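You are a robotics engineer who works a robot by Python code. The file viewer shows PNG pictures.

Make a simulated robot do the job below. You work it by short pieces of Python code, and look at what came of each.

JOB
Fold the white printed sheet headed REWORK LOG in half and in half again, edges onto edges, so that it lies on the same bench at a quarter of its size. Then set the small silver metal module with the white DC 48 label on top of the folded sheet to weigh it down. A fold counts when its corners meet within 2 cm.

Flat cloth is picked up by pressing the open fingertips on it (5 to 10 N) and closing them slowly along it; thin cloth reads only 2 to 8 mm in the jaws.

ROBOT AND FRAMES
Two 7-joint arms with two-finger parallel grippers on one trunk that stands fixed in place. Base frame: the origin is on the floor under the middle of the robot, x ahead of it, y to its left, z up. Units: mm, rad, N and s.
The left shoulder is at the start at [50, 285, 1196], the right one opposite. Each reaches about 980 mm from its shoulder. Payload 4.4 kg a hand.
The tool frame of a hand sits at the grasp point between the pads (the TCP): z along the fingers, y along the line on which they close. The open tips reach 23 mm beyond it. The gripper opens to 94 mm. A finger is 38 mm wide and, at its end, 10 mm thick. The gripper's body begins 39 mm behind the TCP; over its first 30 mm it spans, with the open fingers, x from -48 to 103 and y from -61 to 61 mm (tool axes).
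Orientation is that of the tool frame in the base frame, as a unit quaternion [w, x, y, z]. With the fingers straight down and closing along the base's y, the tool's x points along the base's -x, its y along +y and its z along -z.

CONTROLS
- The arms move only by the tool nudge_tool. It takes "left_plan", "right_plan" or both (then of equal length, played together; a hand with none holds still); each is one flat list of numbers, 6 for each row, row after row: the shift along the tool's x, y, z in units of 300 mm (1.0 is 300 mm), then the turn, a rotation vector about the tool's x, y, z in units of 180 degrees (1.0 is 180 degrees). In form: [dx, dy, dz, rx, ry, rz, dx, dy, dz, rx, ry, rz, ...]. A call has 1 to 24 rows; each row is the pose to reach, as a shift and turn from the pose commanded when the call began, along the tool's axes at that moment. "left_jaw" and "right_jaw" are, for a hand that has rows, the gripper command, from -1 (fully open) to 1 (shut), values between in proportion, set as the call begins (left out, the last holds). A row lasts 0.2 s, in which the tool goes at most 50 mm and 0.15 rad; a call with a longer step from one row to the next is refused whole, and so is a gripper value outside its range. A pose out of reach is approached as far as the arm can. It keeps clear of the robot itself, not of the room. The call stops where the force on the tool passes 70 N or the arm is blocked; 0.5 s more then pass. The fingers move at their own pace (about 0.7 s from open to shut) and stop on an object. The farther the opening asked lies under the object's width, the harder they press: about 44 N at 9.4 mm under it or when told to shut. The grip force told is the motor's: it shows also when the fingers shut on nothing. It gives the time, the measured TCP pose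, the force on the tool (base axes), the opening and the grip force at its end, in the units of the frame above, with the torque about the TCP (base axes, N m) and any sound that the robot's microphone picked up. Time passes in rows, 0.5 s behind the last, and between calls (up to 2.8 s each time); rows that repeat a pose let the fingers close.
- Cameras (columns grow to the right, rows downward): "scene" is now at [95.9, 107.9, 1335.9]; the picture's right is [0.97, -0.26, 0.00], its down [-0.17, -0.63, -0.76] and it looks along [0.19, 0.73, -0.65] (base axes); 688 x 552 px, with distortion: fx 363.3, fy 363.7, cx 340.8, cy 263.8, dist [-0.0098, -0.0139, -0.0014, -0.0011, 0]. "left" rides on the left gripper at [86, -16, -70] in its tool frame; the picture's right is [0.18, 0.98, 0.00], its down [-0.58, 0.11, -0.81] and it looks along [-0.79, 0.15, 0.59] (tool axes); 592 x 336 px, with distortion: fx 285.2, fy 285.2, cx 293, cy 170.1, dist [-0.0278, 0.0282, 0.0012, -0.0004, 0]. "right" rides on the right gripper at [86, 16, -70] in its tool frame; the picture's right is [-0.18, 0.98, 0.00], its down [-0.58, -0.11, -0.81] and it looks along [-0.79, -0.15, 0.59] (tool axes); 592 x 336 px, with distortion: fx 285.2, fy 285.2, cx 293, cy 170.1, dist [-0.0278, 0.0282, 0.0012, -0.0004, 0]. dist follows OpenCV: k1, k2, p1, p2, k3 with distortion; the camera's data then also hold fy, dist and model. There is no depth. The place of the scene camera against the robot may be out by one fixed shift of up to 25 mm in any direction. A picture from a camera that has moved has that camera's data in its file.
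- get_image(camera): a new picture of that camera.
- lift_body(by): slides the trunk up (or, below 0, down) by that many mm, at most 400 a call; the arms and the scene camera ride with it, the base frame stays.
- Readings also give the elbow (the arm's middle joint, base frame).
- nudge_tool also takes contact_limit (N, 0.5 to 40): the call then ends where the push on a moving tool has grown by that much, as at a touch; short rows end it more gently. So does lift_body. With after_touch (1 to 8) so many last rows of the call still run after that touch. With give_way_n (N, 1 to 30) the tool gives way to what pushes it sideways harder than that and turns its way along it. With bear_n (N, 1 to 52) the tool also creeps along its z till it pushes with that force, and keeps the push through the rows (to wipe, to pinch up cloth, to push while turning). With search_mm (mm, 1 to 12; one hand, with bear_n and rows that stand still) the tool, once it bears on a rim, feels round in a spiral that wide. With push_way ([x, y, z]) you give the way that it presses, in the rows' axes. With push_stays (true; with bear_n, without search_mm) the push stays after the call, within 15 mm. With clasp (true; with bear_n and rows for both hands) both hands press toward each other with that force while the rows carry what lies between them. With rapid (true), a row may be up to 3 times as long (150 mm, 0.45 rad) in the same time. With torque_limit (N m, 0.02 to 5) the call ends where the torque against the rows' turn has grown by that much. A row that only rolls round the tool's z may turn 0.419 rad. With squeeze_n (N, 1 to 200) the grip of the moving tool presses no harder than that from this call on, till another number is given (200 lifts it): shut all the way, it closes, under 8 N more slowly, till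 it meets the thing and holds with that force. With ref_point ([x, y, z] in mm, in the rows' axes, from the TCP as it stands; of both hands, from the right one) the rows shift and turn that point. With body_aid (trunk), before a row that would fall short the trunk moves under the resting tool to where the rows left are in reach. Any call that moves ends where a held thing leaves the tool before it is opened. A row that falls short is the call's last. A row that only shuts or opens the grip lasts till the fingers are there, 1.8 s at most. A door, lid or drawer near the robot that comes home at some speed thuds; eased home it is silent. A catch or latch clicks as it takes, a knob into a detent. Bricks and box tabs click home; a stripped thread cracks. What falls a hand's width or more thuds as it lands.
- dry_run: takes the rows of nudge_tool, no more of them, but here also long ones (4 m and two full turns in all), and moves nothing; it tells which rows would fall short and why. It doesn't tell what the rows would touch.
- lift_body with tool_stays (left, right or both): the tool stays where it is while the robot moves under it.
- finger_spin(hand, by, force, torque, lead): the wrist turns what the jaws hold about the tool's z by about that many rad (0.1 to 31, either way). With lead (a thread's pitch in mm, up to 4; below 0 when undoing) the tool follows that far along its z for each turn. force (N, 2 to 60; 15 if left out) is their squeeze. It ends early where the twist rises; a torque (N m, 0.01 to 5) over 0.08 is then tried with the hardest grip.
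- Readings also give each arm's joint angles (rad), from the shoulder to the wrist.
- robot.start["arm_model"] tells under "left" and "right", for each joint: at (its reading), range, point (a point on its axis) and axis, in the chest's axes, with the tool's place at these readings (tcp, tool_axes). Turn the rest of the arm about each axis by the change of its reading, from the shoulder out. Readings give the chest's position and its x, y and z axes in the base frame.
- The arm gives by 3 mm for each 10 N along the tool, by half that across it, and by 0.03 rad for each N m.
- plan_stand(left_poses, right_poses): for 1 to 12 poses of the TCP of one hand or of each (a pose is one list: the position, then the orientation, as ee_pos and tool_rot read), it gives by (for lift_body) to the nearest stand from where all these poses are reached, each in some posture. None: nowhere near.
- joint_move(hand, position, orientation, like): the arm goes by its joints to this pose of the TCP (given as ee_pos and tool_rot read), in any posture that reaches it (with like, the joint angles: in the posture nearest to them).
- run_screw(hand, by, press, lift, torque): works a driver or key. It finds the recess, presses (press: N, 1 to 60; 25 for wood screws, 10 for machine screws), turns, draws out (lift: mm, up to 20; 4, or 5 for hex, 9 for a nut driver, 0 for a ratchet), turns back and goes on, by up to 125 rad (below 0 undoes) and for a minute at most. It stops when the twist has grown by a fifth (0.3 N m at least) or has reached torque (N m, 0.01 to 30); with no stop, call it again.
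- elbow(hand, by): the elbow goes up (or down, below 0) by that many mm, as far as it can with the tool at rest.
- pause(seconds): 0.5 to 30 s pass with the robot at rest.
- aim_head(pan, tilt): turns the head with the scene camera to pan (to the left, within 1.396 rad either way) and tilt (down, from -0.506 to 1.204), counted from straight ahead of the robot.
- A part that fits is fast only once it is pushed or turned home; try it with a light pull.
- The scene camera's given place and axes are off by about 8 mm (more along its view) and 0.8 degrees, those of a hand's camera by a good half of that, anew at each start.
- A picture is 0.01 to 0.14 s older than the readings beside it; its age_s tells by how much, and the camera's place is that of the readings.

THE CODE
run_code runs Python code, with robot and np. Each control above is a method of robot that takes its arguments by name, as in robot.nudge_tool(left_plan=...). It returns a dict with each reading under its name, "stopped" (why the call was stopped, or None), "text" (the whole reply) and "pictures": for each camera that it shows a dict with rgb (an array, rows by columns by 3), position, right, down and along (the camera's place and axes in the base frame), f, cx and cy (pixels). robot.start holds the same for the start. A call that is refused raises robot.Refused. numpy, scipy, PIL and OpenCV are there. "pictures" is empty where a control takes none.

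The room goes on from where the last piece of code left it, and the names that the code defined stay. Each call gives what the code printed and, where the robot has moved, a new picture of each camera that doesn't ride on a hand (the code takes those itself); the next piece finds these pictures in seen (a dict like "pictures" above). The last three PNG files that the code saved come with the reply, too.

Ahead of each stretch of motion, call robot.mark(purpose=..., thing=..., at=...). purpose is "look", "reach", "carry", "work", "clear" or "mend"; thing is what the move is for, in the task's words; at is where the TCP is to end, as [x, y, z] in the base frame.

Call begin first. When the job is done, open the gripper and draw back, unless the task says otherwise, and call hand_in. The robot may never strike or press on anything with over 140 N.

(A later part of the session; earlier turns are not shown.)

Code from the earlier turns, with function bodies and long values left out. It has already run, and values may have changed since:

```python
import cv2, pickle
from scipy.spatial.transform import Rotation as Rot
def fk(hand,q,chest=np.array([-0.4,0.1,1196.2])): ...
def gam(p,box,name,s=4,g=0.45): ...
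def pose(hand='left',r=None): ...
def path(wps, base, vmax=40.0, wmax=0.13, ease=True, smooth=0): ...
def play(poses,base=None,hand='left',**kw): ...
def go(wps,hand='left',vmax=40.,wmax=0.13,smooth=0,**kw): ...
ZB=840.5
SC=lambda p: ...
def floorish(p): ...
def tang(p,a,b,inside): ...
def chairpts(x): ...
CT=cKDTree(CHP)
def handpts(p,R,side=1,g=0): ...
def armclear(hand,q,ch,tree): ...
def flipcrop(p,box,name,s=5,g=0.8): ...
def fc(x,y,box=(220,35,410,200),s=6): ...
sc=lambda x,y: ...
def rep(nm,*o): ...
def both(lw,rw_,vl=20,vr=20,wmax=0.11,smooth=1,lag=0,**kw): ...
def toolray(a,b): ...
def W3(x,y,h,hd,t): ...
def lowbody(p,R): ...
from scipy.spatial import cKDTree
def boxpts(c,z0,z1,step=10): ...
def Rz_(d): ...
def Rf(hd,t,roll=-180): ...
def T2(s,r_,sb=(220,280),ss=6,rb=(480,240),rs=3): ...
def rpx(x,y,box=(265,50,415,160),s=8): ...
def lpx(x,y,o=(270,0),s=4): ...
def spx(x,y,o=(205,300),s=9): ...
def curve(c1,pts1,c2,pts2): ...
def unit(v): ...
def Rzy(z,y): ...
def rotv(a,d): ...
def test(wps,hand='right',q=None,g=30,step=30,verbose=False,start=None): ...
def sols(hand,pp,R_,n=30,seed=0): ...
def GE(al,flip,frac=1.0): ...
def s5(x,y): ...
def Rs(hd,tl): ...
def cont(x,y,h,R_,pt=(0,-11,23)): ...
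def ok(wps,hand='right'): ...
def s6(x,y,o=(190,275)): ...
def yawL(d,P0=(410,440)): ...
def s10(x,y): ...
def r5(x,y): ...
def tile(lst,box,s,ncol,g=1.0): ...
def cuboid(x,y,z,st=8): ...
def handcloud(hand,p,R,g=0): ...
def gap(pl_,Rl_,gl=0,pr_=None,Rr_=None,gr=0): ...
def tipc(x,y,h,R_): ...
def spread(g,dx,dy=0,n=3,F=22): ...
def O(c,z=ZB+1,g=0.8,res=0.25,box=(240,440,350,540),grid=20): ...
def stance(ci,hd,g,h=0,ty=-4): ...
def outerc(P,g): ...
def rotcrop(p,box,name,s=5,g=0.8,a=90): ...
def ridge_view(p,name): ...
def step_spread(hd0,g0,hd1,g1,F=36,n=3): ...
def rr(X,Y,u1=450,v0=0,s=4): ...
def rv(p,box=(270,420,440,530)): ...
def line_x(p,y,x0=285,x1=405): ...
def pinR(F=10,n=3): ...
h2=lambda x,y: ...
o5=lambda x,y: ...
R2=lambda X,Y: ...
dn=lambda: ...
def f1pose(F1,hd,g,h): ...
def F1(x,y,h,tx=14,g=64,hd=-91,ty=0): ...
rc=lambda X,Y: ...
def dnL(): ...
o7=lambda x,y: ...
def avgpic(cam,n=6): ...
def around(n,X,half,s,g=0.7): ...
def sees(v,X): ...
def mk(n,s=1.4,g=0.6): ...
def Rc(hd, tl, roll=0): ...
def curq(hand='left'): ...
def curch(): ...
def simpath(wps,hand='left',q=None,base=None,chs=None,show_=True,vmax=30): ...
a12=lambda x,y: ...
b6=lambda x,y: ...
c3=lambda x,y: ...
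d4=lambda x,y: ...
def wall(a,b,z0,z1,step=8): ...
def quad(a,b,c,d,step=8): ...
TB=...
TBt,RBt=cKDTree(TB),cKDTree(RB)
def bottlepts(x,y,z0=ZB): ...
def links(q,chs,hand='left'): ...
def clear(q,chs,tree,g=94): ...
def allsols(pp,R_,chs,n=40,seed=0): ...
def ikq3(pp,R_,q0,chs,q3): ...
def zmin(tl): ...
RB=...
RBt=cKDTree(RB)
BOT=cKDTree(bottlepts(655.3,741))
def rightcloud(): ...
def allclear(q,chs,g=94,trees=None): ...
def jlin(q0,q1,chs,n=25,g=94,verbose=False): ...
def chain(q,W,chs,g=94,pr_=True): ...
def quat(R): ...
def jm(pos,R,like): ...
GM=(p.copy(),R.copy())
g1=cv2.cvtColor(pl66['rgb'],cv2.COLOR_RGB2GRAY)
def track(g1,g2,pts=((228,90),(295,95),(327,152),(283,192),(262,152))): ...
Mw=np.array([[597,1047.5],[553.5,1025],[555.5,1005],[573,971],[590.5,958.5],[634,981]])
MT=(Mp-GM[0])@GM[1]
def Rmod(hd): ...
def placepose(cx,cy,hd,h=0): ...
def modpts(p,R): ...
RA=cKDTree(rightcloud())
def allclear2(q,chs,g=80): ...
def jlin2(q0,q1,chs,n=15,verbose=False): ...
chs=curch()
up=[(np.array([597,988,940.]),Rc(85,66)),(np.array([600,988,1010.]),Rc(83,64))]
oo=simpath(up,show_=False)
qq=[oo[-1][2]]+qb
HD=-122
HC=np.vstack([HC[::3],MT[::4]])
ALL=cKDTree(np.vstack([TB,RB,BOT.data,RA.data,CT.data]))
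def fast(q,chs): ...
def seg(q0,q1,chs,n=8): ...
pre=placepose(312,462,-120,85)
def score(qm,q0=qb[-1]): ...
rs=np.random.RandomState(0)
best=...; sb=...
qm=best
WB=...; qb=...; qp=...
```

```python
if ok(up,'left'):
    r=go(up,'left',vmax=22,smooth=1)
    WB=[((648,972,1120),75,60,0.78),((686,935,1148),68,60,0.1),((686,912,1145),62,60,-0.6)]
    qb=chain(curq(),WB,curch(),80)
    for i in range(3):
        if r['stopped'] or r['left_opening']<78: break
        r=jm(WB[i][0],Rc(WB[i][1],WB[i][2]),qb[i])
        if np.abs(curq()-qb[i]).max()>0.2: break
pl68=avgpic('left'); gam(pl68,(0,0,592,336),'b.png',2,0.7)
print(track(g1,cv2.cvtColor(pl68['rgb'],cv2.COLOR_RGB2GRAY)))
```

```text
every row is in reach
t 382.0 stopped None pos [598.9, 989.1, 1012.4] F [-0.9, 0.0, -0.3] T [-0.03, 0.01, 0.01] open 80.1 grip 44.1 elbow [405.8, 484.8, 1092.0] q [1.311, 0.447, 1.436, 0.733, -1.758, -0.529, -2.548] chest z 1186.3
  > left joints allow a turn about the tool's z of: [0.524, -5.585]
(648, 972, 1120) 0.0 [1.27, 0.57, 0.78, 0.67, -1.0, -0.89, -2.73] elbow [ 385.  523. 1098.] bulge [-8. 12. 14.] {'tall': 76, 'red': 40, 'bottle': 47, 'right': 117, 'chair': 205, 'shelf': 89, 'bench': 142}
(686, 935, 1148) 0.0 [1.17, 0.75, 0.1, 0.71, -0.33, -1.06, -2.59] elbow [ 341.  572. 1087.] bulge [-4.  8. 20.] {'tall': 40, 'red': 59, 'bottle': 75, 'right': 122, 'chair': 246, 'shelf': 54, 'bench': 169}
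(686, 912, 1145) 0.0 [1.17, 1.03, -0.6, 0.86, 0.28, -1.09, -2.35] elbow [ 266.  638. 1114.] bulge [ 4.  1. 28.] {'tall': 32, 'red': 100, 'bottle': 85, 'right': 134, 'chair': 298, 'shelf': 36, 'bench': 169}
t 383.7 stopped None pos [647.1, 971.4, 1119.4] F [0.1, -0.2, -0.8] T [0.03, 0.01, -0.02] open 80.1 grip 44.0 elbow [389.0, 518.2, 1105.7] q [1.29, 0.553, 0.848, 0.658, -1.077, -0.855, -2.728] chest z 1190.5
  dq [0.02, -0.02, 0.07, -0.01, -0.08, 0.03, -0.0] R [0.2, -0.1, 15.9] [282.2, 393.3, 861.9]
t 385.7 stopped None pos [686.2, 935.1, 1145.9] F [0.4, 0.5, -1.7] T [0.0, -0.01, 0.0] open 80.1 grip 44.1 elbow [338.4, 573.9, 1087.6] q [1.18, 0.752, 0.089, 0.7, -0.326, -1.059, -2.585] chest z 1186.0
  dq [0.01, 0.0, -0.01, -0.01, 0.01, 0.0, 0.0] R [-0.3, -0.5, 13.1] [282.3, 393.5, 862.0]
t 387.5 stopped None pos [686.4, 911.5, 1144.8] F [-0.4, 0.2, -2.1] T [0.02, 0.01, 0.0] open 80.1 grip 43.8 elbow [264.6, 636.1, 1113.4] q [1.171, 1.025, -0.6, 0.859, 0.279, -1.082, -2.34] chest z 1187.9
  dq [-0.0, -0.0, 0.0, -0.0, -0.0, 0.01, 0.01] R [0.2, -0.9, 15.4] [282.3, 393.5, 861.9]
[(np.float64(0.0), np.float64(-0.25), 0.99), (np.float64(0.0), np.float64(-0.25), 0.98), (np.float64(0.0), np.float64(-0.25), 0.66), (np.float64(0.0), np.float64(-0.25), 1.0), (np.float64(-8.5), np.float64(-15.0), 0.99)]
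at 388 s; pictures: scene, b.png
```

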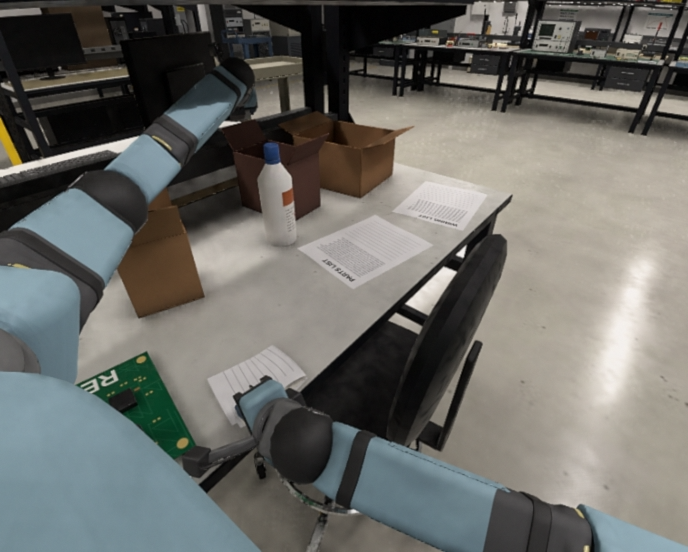

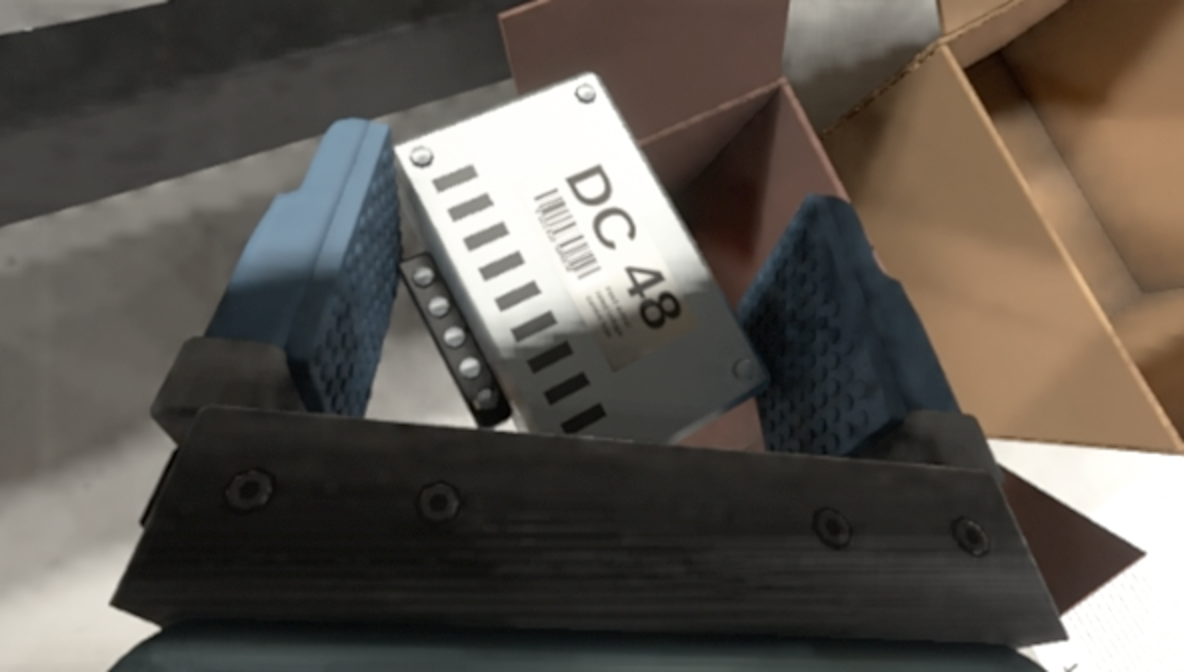

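```python
w1=[(np.array([648,830,1166.]),Rc(50,58)),(np.array([606,690,1163.]),Rc(25,56)),(np.array([570,530,1065.]),Rc(-10,57))]
if ok(w1,'left'):
    r=go(w1,'left',vmax=34,wmax=0.11,smooth=1)
    chs=curch(); pre=placepose(322,466,-120,95)
    qp,e=ikq3(*pre,[0.6,1.55,-1.2,1.87,-0.7,1.5,-2.17],chs,-1.05); c=jlin2(curq(),qp,chs,13); print(np.round(qp,2).tolist(),e,c)
    if r['stopped'] is None and r['left_opening']>78 and min(c.values())>25:
        r=jm(pre[0],pre[1],qp)
pl69=avgpic('left'); ps69=avgpic('scene'); pr69=avgpic('right'); gam(pl69,(0,0,592,336),'b.png',2,0.8)
print(track(g1,cv2.cvtColor(pl69['rgb'],cv2.COLOR_RGB2GRAY)))
```

```text
every row is in reach
t 391.4 stopped None pos [569.1, 531.6, 1066.0] F [0.2, 0.0, -1.1] T [0.0, 0.01, 0.02] open 80.1 grip 43.1 elbow [66.5, 704.6, 1191.2] q [0.534, 1.588, -0.628, 2.012, 1.121, -0.545, -2.634] chest z 1188.0
  > left joints allow a turn about the tool's z of: [0.349, -5.585]
[0.61, 1.64, -1.05, 1.94, -0.57, 1.55, -2.03] 3.0545265650037015e-05 {'tall': 32, 'red': 206, 'bottle': 140, 'right': 41, 'chair': 141, 'shelf': 80, 'bench': 100}
Traceback (most recent call last):
  File "code258", line 8, in <module>
    r=jm(pre[0],pre[1],qp)
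  File "code248", line 4, in jm
    r=robot.joint_move(hand='left',position=[float(v) for v in pos],orientation=quat(R),like=[float(v) for v in like]); state['r']=r; show(r); print('  dq',np.round(curq()-like,2).tolist(),'R',r['right_force'],r['right_ee_pos']); return r
Refused: it found no way there; nothing moved
at 391 s; pictures: scene
```

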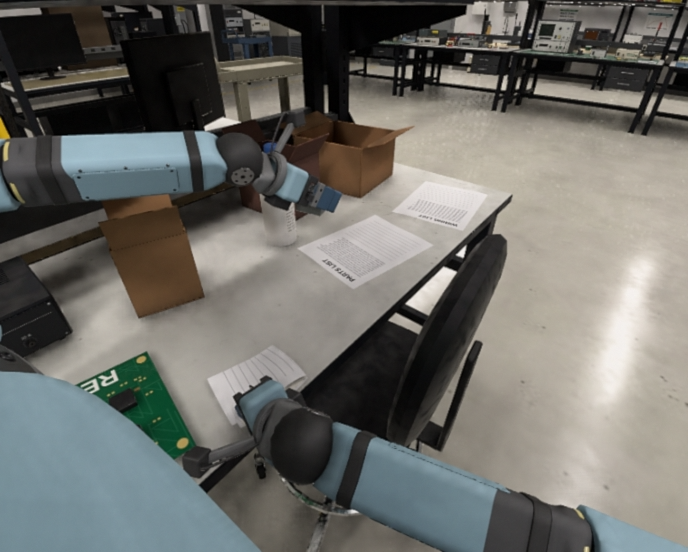

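```python
chs=curch(); q0=curq()
mid=(np.array([440,460,1010.]),Rc(-80,68))
qm,e=ikq3(*mid,[0.6,1.6,-0.9,1.95,-0.3,1.0,-2.15],chs,-0.9); c=jlin2(q0,qm,chs,13); print(np.round(qm,2).tolist(),e,c)
pre=placepose(316,466,-120,60); fin=placepose(304,463,-122,0)
w2=[(np.array([375,470,975.]),Rc(-102,66)),pre,fin]
o2=simpath(w2,q=qm,base=mid,show_=False,vmax=25)
for x in o2: print(x[0].round(),round(x[3],1),np.round(x[2],2).tolist(),x[4][3].round(),{k:round(v) for k,v in allclear2(x[2],chs).items() if k in('tall','right','shelf','bench')})
if min(c.values())>25:
    try: r=jm(mid[0],mid[1],qm)
    except robot.Refused as ex: print('refused',ex)
ok(w2,'left')
```

```text
[0.55, 1.65, -0.9, 1.93, -0.3, 1.01, -1.76] 9.586731433432846e-05 {'tall': 45, 'red': 202, 'bottle': 139, 'right': 113, 'chair': 157, 'shelf': 75, 'bench': 140}
[ 424.  462. 1001.] 0.0 [0.54, 1.65, -0.91, 1.92, -0.32, 1.09, -1.8] [  51.  704. 1210.] {'tall': 40, 'right': 100, 'shelf': 75, 'bench': 131}
[408. 465. 993.] 0.0 [0.53, 1.65, -0.92, 1.91, -0.35, 1.17, -1.85] [  51.  704. 1209.] {'tall': 35, 'right': 90, 'shelf': 75, 'bench': 123}
[392. 467. 984.] 0.0 [0.52, 1.65, -0.93, 1.91, -0.39, 1.25, -1.89] [  52.  704. 1209.] {'tall': 31, 'right': 85, 'shelf': 75, 'bench': 115}
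[376. 470. 976.] 0.0 [0.51, 1.65, -0.93, 1.91, -0.43, 1.32, -1.93] [  52.  704. 1207.] {'tall': 28, 'right': 67, 'shelf': 76, 'bench': 107}
[360. 471. 964.] 0.0 [0.49, 1.64, -0.95, 1.91, -0.47, 1.38, -1.98] [  54.  704. 1204.] {'tall': 26, 'right': 50, 'shelf': 79, 'bench': 95}
[343. 473. 951.] 0.0 [0.48, 1.63, -0.96, 1.91, -0.52, 1.44, -2.03] [  56.  704. 1200.] {'tall': 26, 'right': 40, 'shelf': 83, 'bench': 82}
[326. 474. 938.] 0.0 [0.46, 1.62, -0.97, 1.91, -0.57, 1.49, -2.07] [  58.  704. 1196.] {'tall': 29, 'right': 39, 'shelf': 86, 'bench': 70}
[317. 474. 919.] 0.0 [0.45, 1.6, -0.99, 1.9, -0.62, 1.5, -2.11] [  62.  704. 1188.] {'tall': 32, 'right': 28, 'shelf': 94, 'bench': 51}
[312. 473. 896.] 0.0 [0.43, 1.57, -1.01, 1.88, -0.65, 1.49, -2.14] [  67.  704. 1176.] {'tall': 34, 'right': 9, 'shelf': 105, 'bench': 28}
[308. 471. 873.] 0.0 [0.41, 1.54, -1.03, 1.86, -0.68, 1.48, -2.17] [  72.  703. 1163.] {'tall': 37, 'right': 7, 'shelf': 112, 'bench': 5}
refused it found no way there; nothing moved
every row is in reach
at 391 s; pictures: scene
```

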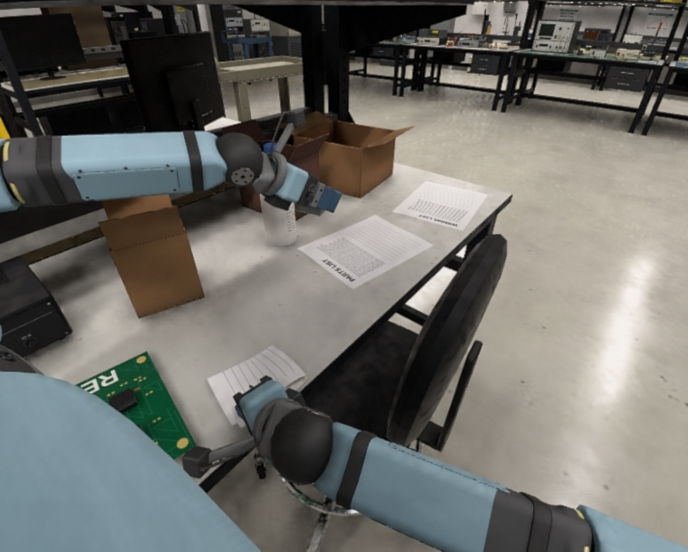

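```python
chs=curch(); q0=curq(); p,R=pose('left'); pf,Rf_,_,_=fk('left',q0,chs); dR=R@Rf_.T; dp=p-pf
print('model offset',dp,np.degrees(Rot.from_matrix(dR).magnitude()))
n=15; s=np.linspace(0,1,n+1)[1:]; s=0.55*s+0.45*(3*s*s-2*s**3)
poses=[]
for t in s:
    a,b_,_,_=fk('left',q0+(qm-q0)*t,chs); poses.append((a+dp,dR@b_))
prev=(p,R); mx=[0,0]
for a in poses: mx=[max(mx[0],np.linalg.norm(a[0]-prev[0])),max(mx[1],Rot.from_matrix(prev[1].T@a[1]).magnitude())]; prev=a
print(mx)
if ok(poses,'left'):
    r=play(poses,(p,R),'left')
    print({k:round(v) for k,v in allclear2(curq(),curch()).items()})
pl69=avgpic('left'); gam(pl69,(0,0,592,336),'b.png',2,0.8)
```

```text
model offset [-0.1  0.1 -0.5] 0.11946002262386443
[np.float64(23.68336602453568), 0.12705789381183075]
every row is in reach
t 394.9 stopped None pos [439.5, 460.6, 1010.7] F [0.1, 0.3, -0.4] T [0.02, 0.0, 0.0] open 80.1 grip 44.2 elbow [58.9, 702.5, 1234.7] q [0.145, 1.714, -0.55, 1.934, -0.199, 0.986, -1.841] chest z 1184.1
  > left joints allow a turn about the tool's z of: [1.222, -5.76]
{'tall': 45, 'red': 304, 'bottle': 198, 'right': 111, 'chair': 161, 'shelf': 49, 'bench': 139}
at 395 s; pictures: scene, b.png
```

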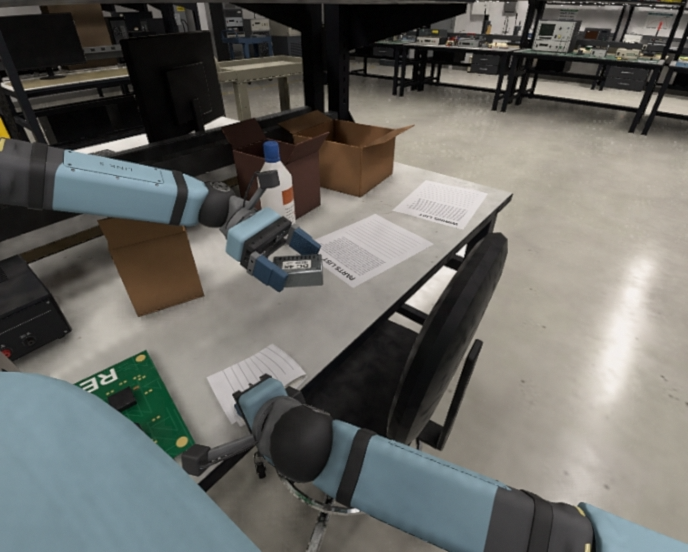

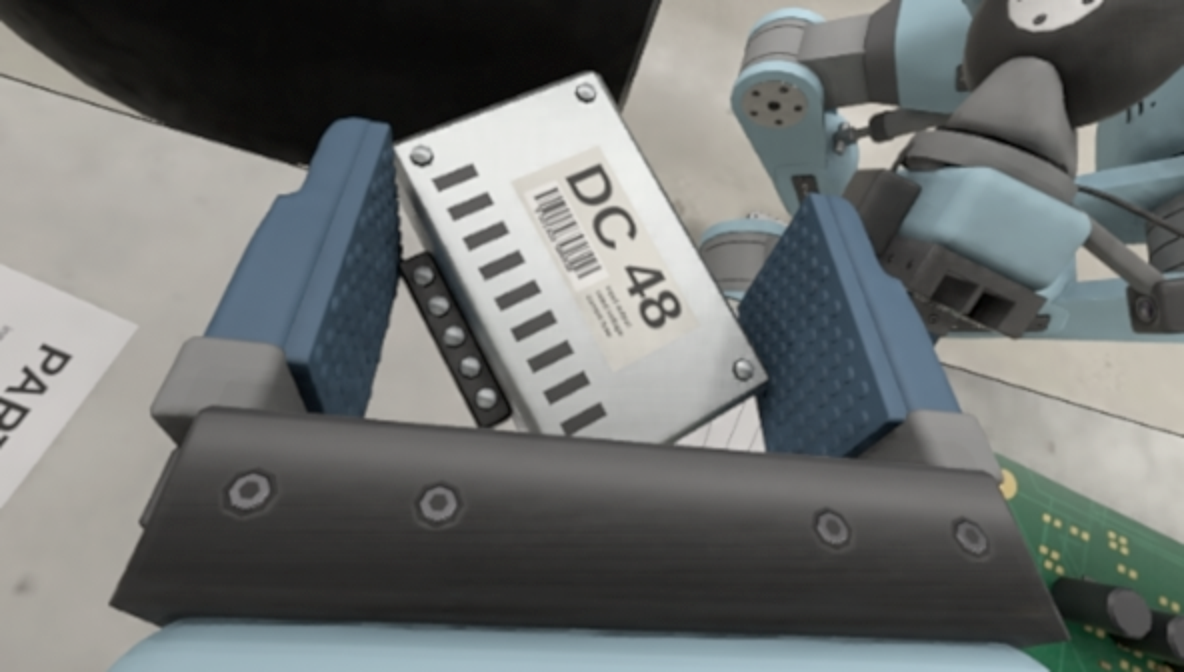

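```python
ps69=avgpic('scene'); pr69=avgpic('right')
O(SC(ps69),ZB+3,box=(230,420,360,530)).save('c.png')
O(pr69,ZB+2,box=(235,295,370,420),res=0.0625,grid=5).save('a.png')
RA=cKDTree(rightcloud())
for c_,hd in (((304,463),-122),((308,462),-126),((312,461),-128)):
    fin=placepose(*c_,hd,0); m=modpts(*fin)
    print(c_,hd,'mod-right',round(RA.query(m)[0].min(),1),'hand-right',round(RA.query(handcloud('left',*fin,94))[0].min(),1),[(fin[0]+fin[1]@(GM[1].T@(np.r_[a,ZB]-GM[0])))[:2].round().tolist() for a in Mw[[0,1,4,5]]])
```

```text
(304, 463) -122 mod-right 6.5 hand-right 34.2 [[280.0, 425.0], [329.0, 425.0], [328.0, 501.0], [279.0, 501.0]]
(308, 462) -126 mod-right 7.4 hand-right 34.6 [[282.0, 426.0], [330.0, 422.0], [334.0, 498.0], [286.0, 502.0]]
(312, 461) -128 mod-right 7.8 hand-right 36.7 [[284.0, 426.0], [333.0, 420.0], [340.0, 496.0], [291.0, 502.0]]
at 395 s; pictures: c.png, a.png
```

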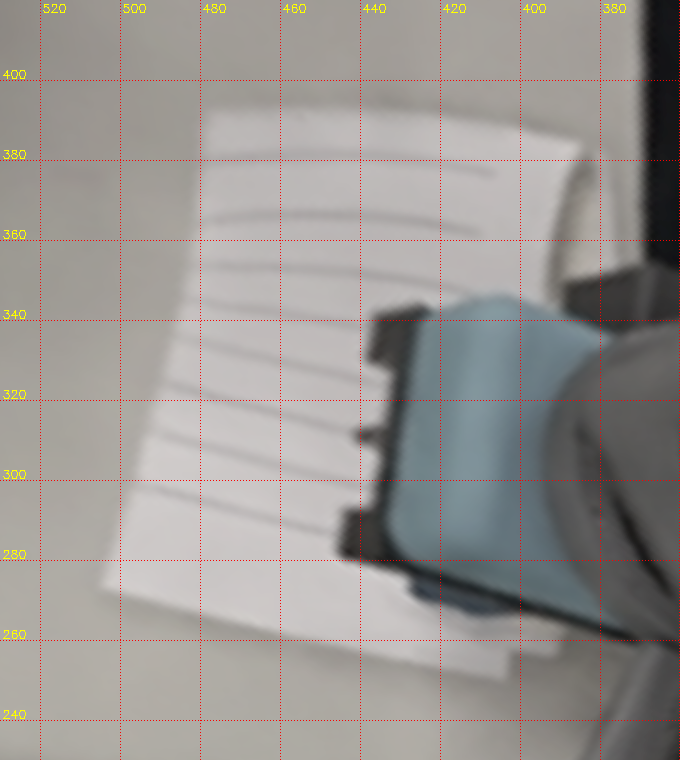

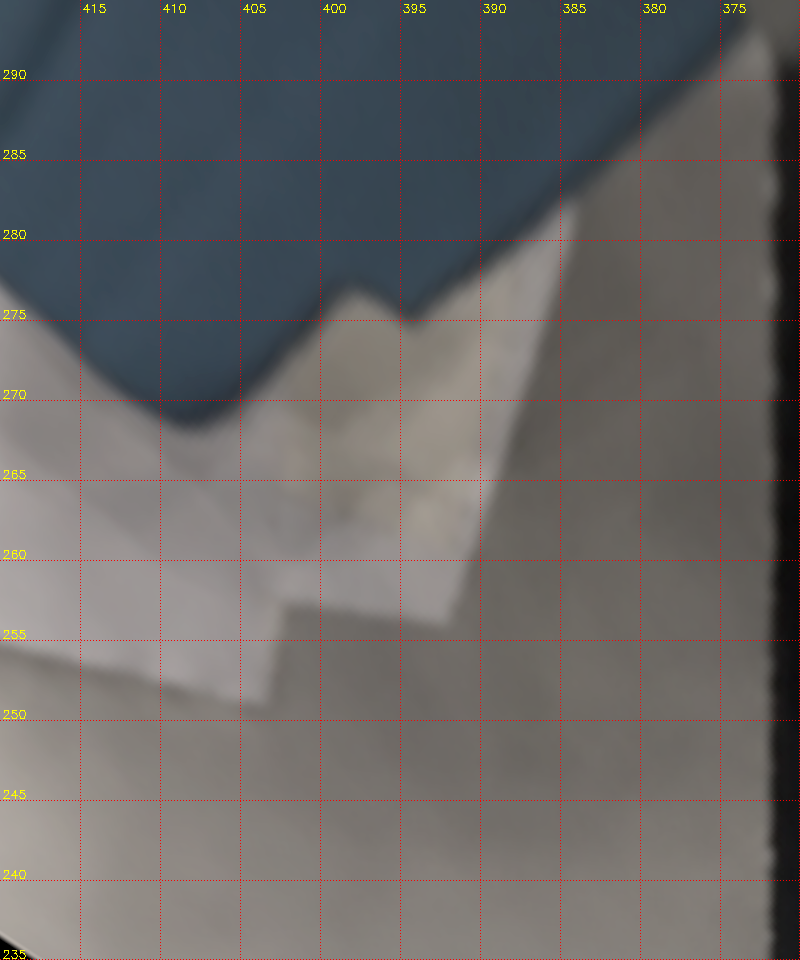

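```python
HD=-128
w2=[(np.array([375,462,972.]),Rc(-103,66)),placepose(318,464,-124,55),placepose(306,464,HD,24),placepose(305,464,HD,6)]
o2=simpath(w2,show_=False,vmax=22)
print({k:round(min(allclear2(x[2],curch())[k] for x in o2)) for k in ('tall','right','shelf','bench')})
if ok(w2,'left'):
    robot.mark(purpose='carry',thing='DC 48 module',at=[float(v) for v in placepose(305,450,HD,0)[0]])
    r=go(w2[:3],'left',vmax=20,wmax=0.09,smooth=1)
pl70=avgpic('left'); ps70=avgpic('scene'); pr70=avgpic('right'); gam(pl70,(0,0,592,336),'b.png',2,0.8)
rotcrop(pr70,(120,0,500,210),'c.png',3,1.0)
print(track(g1,cv2.cvtColor(pl70['rgb'],cv2.COLOR_RGB2GRAY)))
```

```text
{'tall': 31, 'right': 9, 'shelf': 52, 'bench': 11}
every row is in reach
t 397.6 stopped None pos [310.2, 471.3, 896.1] F [-0.9, 0.4, -1.7] T [-0.01, -0.04, 0.03] open 80.1 grip 43.5 elbow [69.6, 704.7, 1150.6] q [0.058, 1.513, -0.585, 1.885, -0.738, 1.604, -2.114] chest z 1184.1
  > left joints allow a turn about the tool's z of: [0.873, -5.061]
[(np.float64(0.0), np.float64(-0.75), 0.99), (np.float64(0.25), np.float64(-0.75), 0.98), (np.float64(0.25), np.float64(-0.5), 0.99), (np.float64(0.0), np.float64(-0.5), 0.99), (np.float64(8.0), np.float64(14.75), 1.0)]
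at 398 s; pictures: scene, b.png, c.png
```

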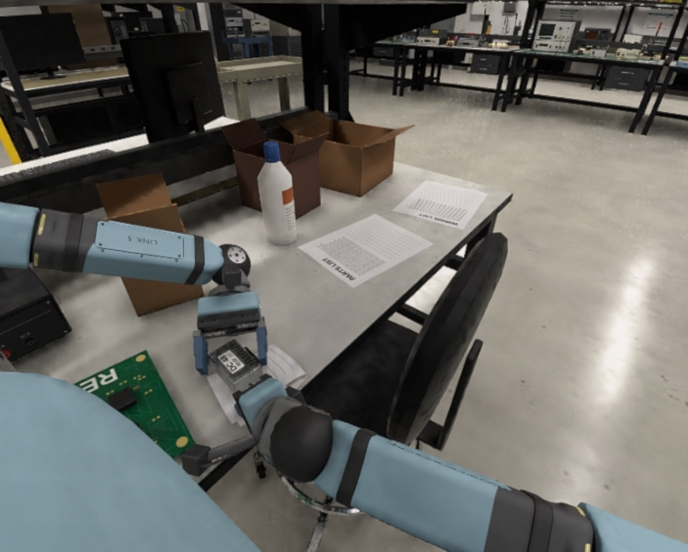

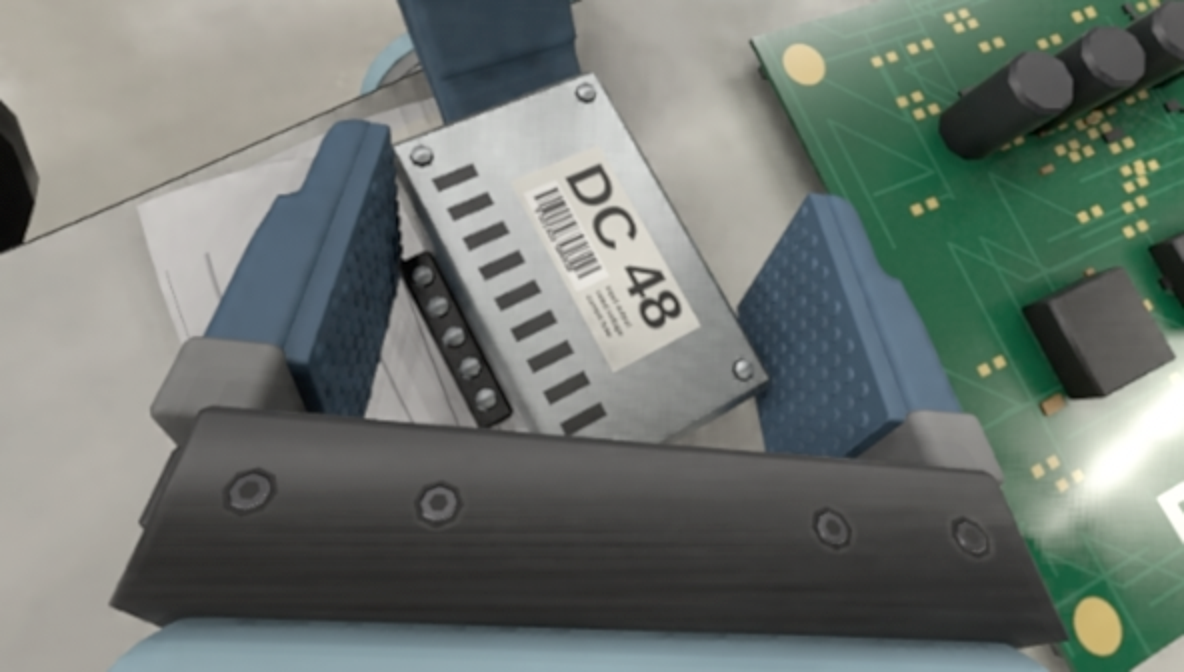

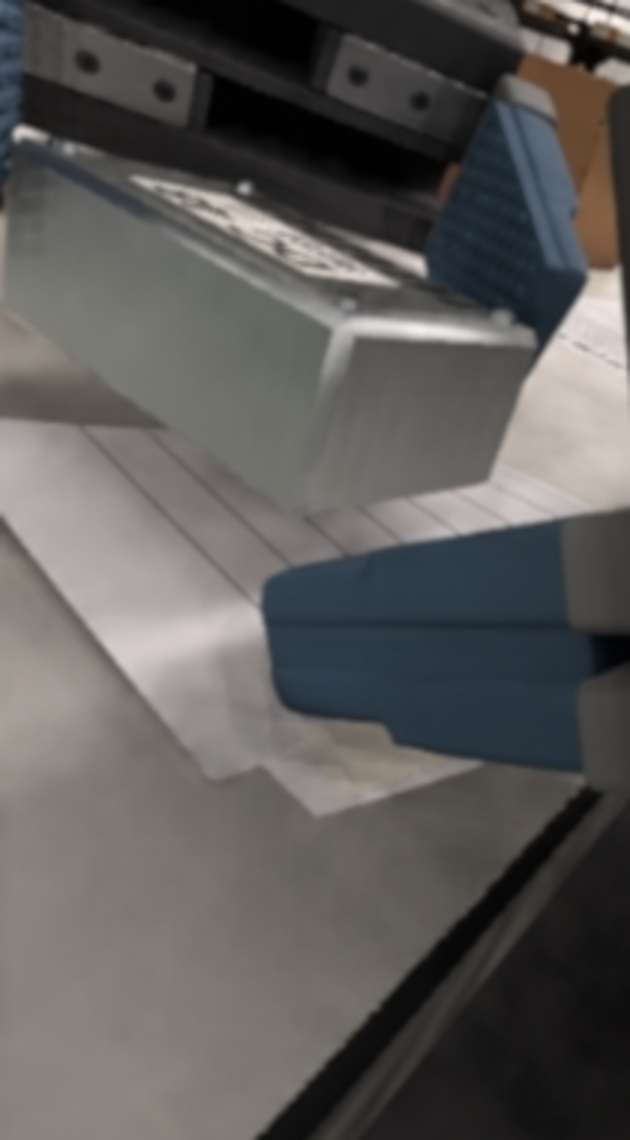

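```python
r=go([placepose(305,464,HD,5)],'left',vmax=8)
b=pose('right')
w=[(b[0]+[0,-2,12],b[1]),(b[0]+[6,-26,24],b[1])]
if r['stopped'] is None and ok(w):
    robot.mark(purpose='clear',thing='REWORK LOG sheet',at=[float(v) for v in w[-1][0]])
    r=go(w,'right',vmax=10,smooth=1)
pl71=avgpic('left'); ps71=avgpic('scene'); pr71=avgpic('right')
O(pr71,ZB+2,box=(235,295,370,420),res=0.0625,grid=5).save('a.png')
O(SC(ps71),ZB+2,box=(235,295,370,420),res=0.0625,grid=5).save('b.png')
rotcrop(pr71,(120,0,450,210),'c.png',3,1.0); print(pr71['position'])
```

```text
t 398.8 stopped None pos [310.4, 472.8, 876.4] F [-0.2, -0.4, -1.5] T [0.01, 0.01, 0.03] open 80.1 grip 43.8 elbow [68.5, 700.6, 1136.0] q [0.051, 1.477, -0.595, 1.855, -0.764, 1.602, -2.126] chest z 1184.1
  > left joints allow a turn about the tool's z of: [0.873, -5.061]
every row is in reach
t 401.1 stopped None pos [285.9, 366.7, 882.6] F [-0.4, -0.8, -0.2] T [0.02, -0.02, 0.06] open 0.0 grip 34.4 elbow [380.0, -148.2, 960.2] q [0.986, -0.278, -1.709, 1.6, -2.714, 0.78, -0.843] chest z 1183.8
  > right joints allow a turn about the tool's z of: [0.698, -2.793]
[195.1 328.6 933.9]
at 401 s; pictures: scene, a.png, b.png, c.png
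```

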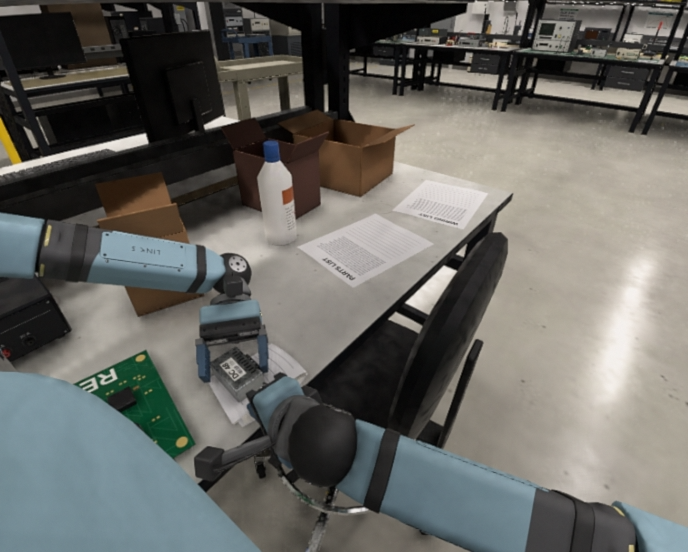

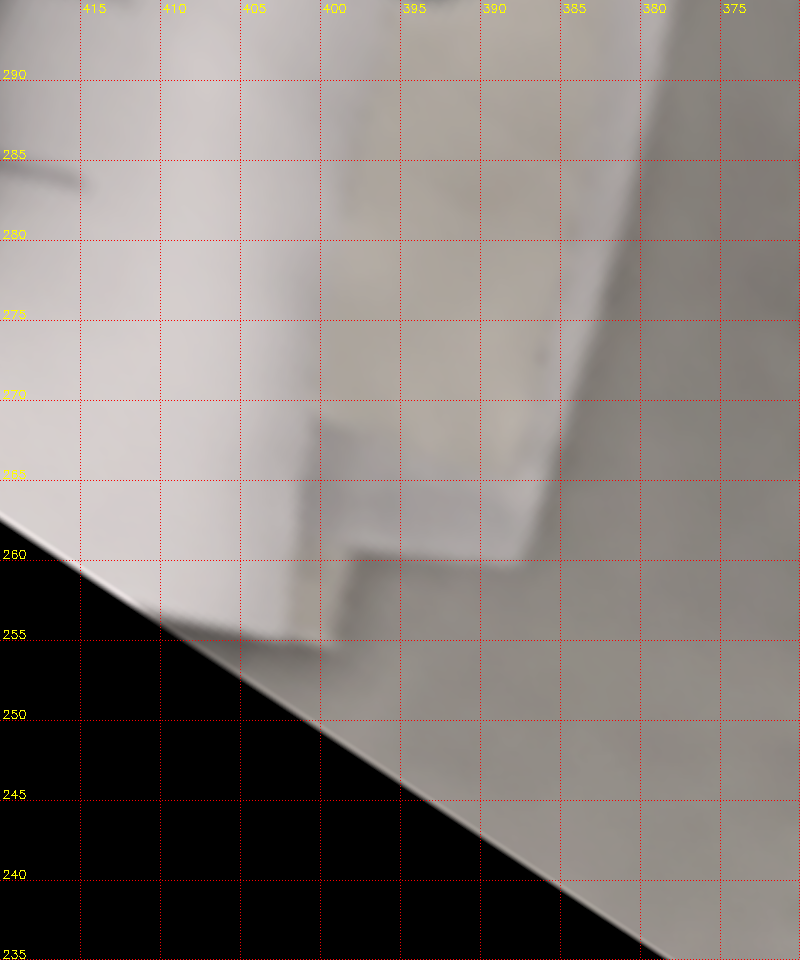

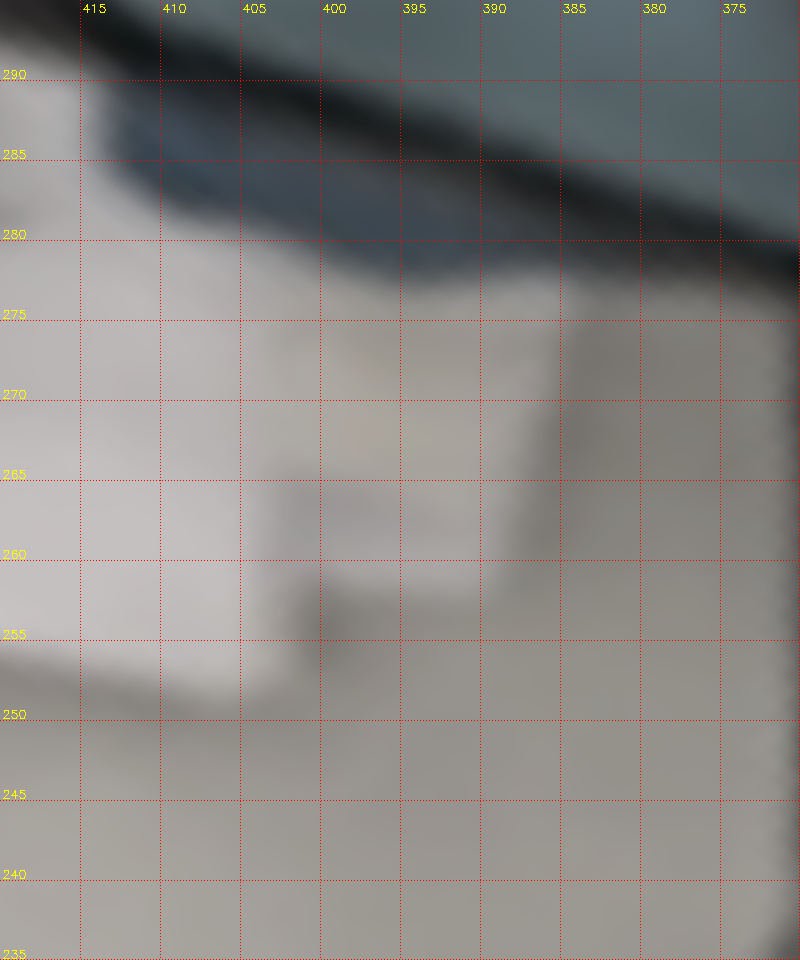

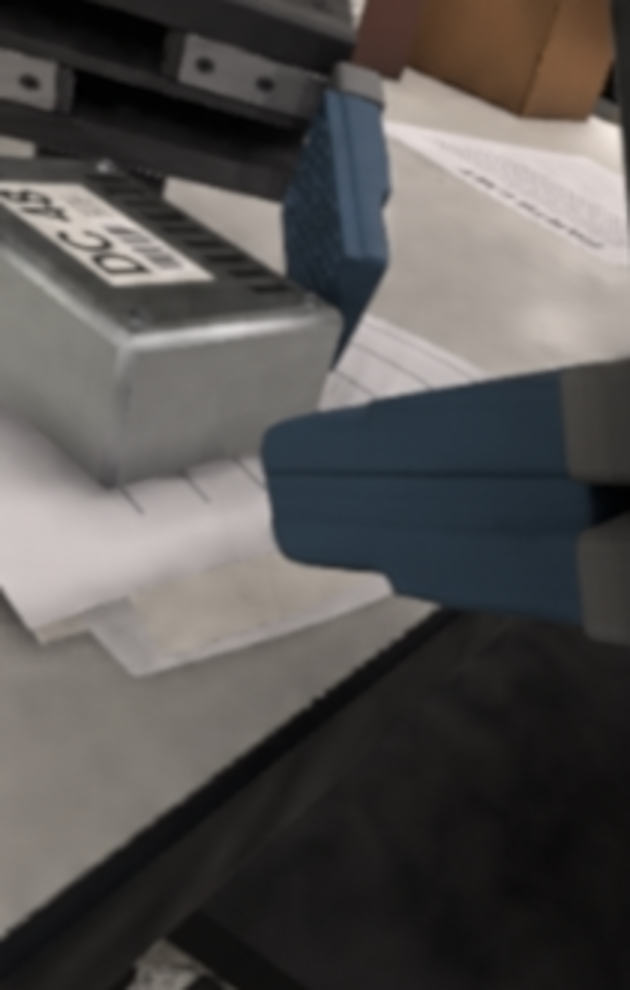

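```python
RA=cKDTree(rightcloud())
w=[placepose(305,462,HD-1,9),placepose(304,450,HD-2,9),placepose(304,449,HD-2,4)]
print([round(RA.query(modpts(*a))[0].min(),1) for a in w])
if ok(w,'left'):
    robot.mark(purpose='carry',thing='DC 48 module',at=[float(v) for v in placepose(304,449,HD-2,0)[0]])
    r=go(w,'left',vmax=6,smooth=1)
    p,R=pose('left')
    r=play(path([(p+[0,0,-7],R)],(p,R),vmax=1.0,ease=False),(p,R),'left',contact_limit=3.5)
pl72=avgpic('left'); ps72=avgpic('scene'); pr72=avgpic('right')
O(pr72,ZB+2,box=(235,295,370,420),res=0.0625,grid=5).save('a.png')
gam(pl72,(0,0,592,336),'b.png',2,0.8)
rotcrop(pr72,(120,0,450,210),'c.png',3,1.0)
```

```text
[np.float64(33.4), np.float64(21.8), np.float64(21.3)]
every row is in reach
t 403.1 stopped None pos [308.0, 455.4, 879.8] F [-0.1, 0.5, -0.7] T [0.01, -0.02, 0.01] open 80.1 grip 44.0 elbow [70.5, 699.0, 1123.9] q [0.066, 1.452, -0.592, 1.892, -0.794, 1.609, -2.08] chest z 1183.8
  > left joints allow a turn about the tool's z of: [1.222, -5.061]
t 404.9 stopped stopped in row 7 (left hand): the force on the tool changed by as much as was asked; the commanded pose now lies on the row's line, as far along as the tool got pos [308.7, 455.0, 876.0] F [0.7, 0.6, 0.2] T [-0.06, 0.02, -0.02] open 80.1 grip 44.2 elbow [72.7, 699.3, 1122.3] q [0.065, 1.443, -0.593, 1.883, -0.799, 1.613, -2.082] chest z 1183.8
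  > left joints allow a turn about the tool's z of: [1.222, -5.061]
  > stopped in row 7 (left hand): the force on the tool changed by as much as was asked; the commanded pose now lies on the row's line, as far along as the tool got
at 405 s; pictures: scene, a.png, b.png, c.png
```

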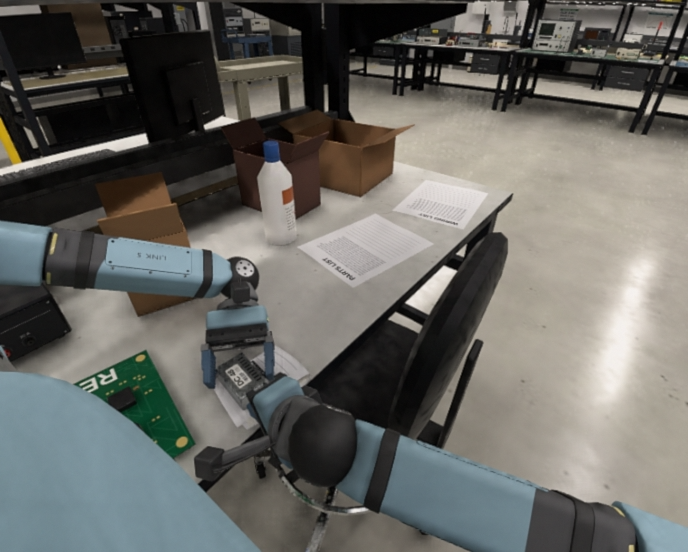

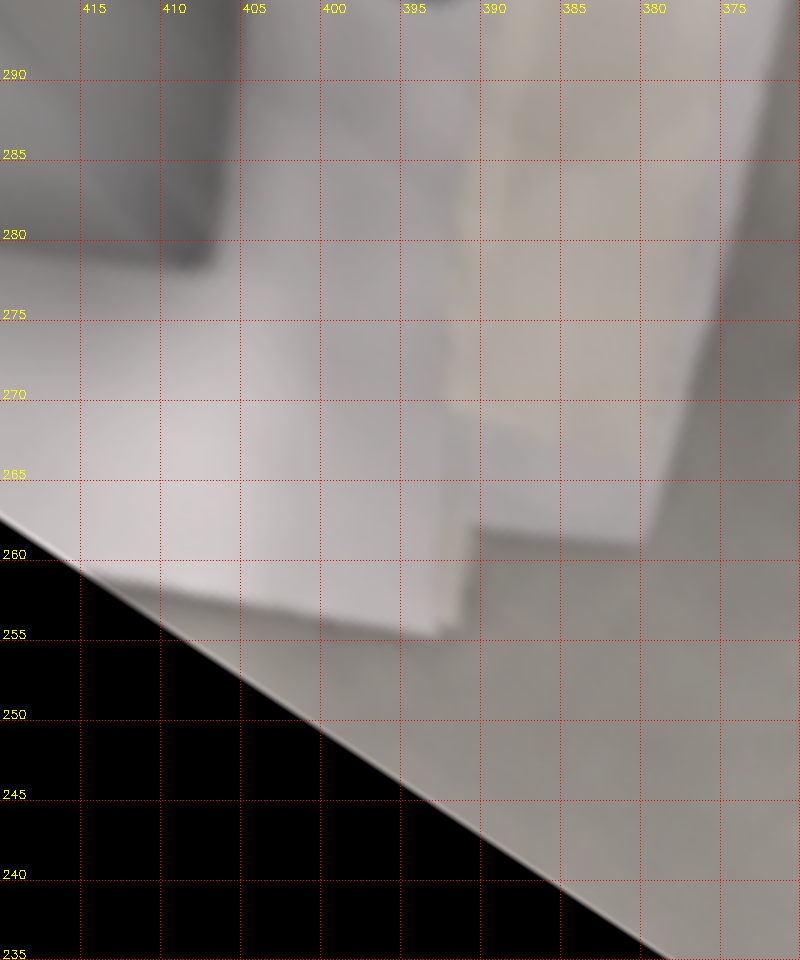

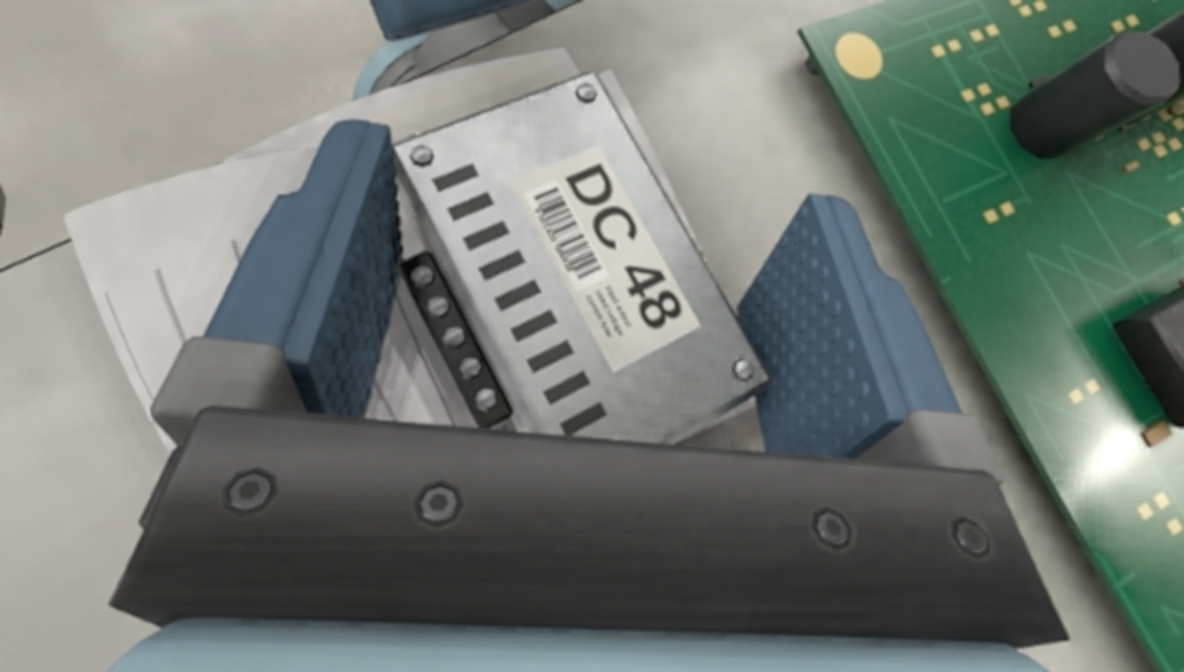

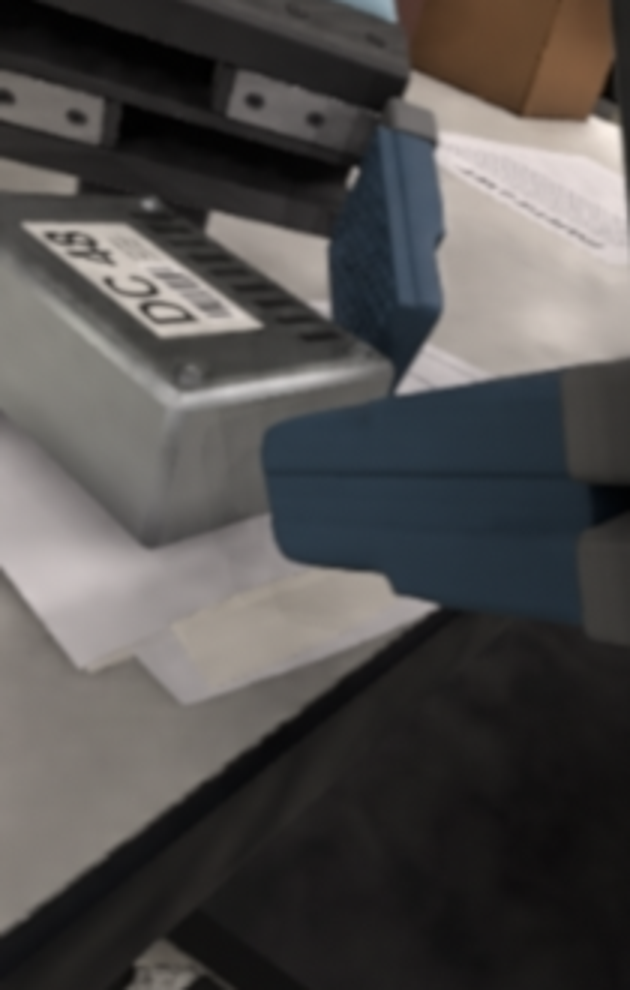

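```python
p,R=pose('left'); e=(p+[0,22,0],R)
o2=simpath([e],show_=False); print({k:round(min(allclear2(x[2],curch())[k] for x in o2)) for k in ('tall','right','shelf')})
if ok([e],'left'):
    robot.mark(purpose='mend',thing='folded sheet with the DC 48 module, back from the bench edge',at=[float(v) for v in e[0]])
    r=play([(p,R)]*3+path([e],(p,R),vmax=4),(p,R),'left',bear_n=4,push_way=dnL())
pl73=avgpic('left'); ps73=avgpic('scene'); pr73=avgpic('right')
O(pr73,ZB+2,box=(235,295,380,430),res=0.0625,grid=5).save('a.png')
gam(pl73,(0,0,592,336),'b.png',2,0.8)
rotcrop(pr73,(120,0,450,210),'c.png',3,1.0)
```

```text
{'tall': 44, 'right': 40, 'shelf': 133}
every row is in reach
t 407.5 stopped None pos [307.5, 478.5, 875.3] F [0.7, 0.0, 3.1] T [-0.21, 0.07, 0.01] open 80.1 grip 43.9 elbow [68.1, 704.3, 1132.1] q [0.051, 1.47, -0.593, 1.841, -0.782, 1.639, -2.14] chest z 1183.9
  > left joints allow a turn about the tool's z of: [0.873, -5.061]
at 408 s; pictures: scene, a.png, b.png, c.png
```

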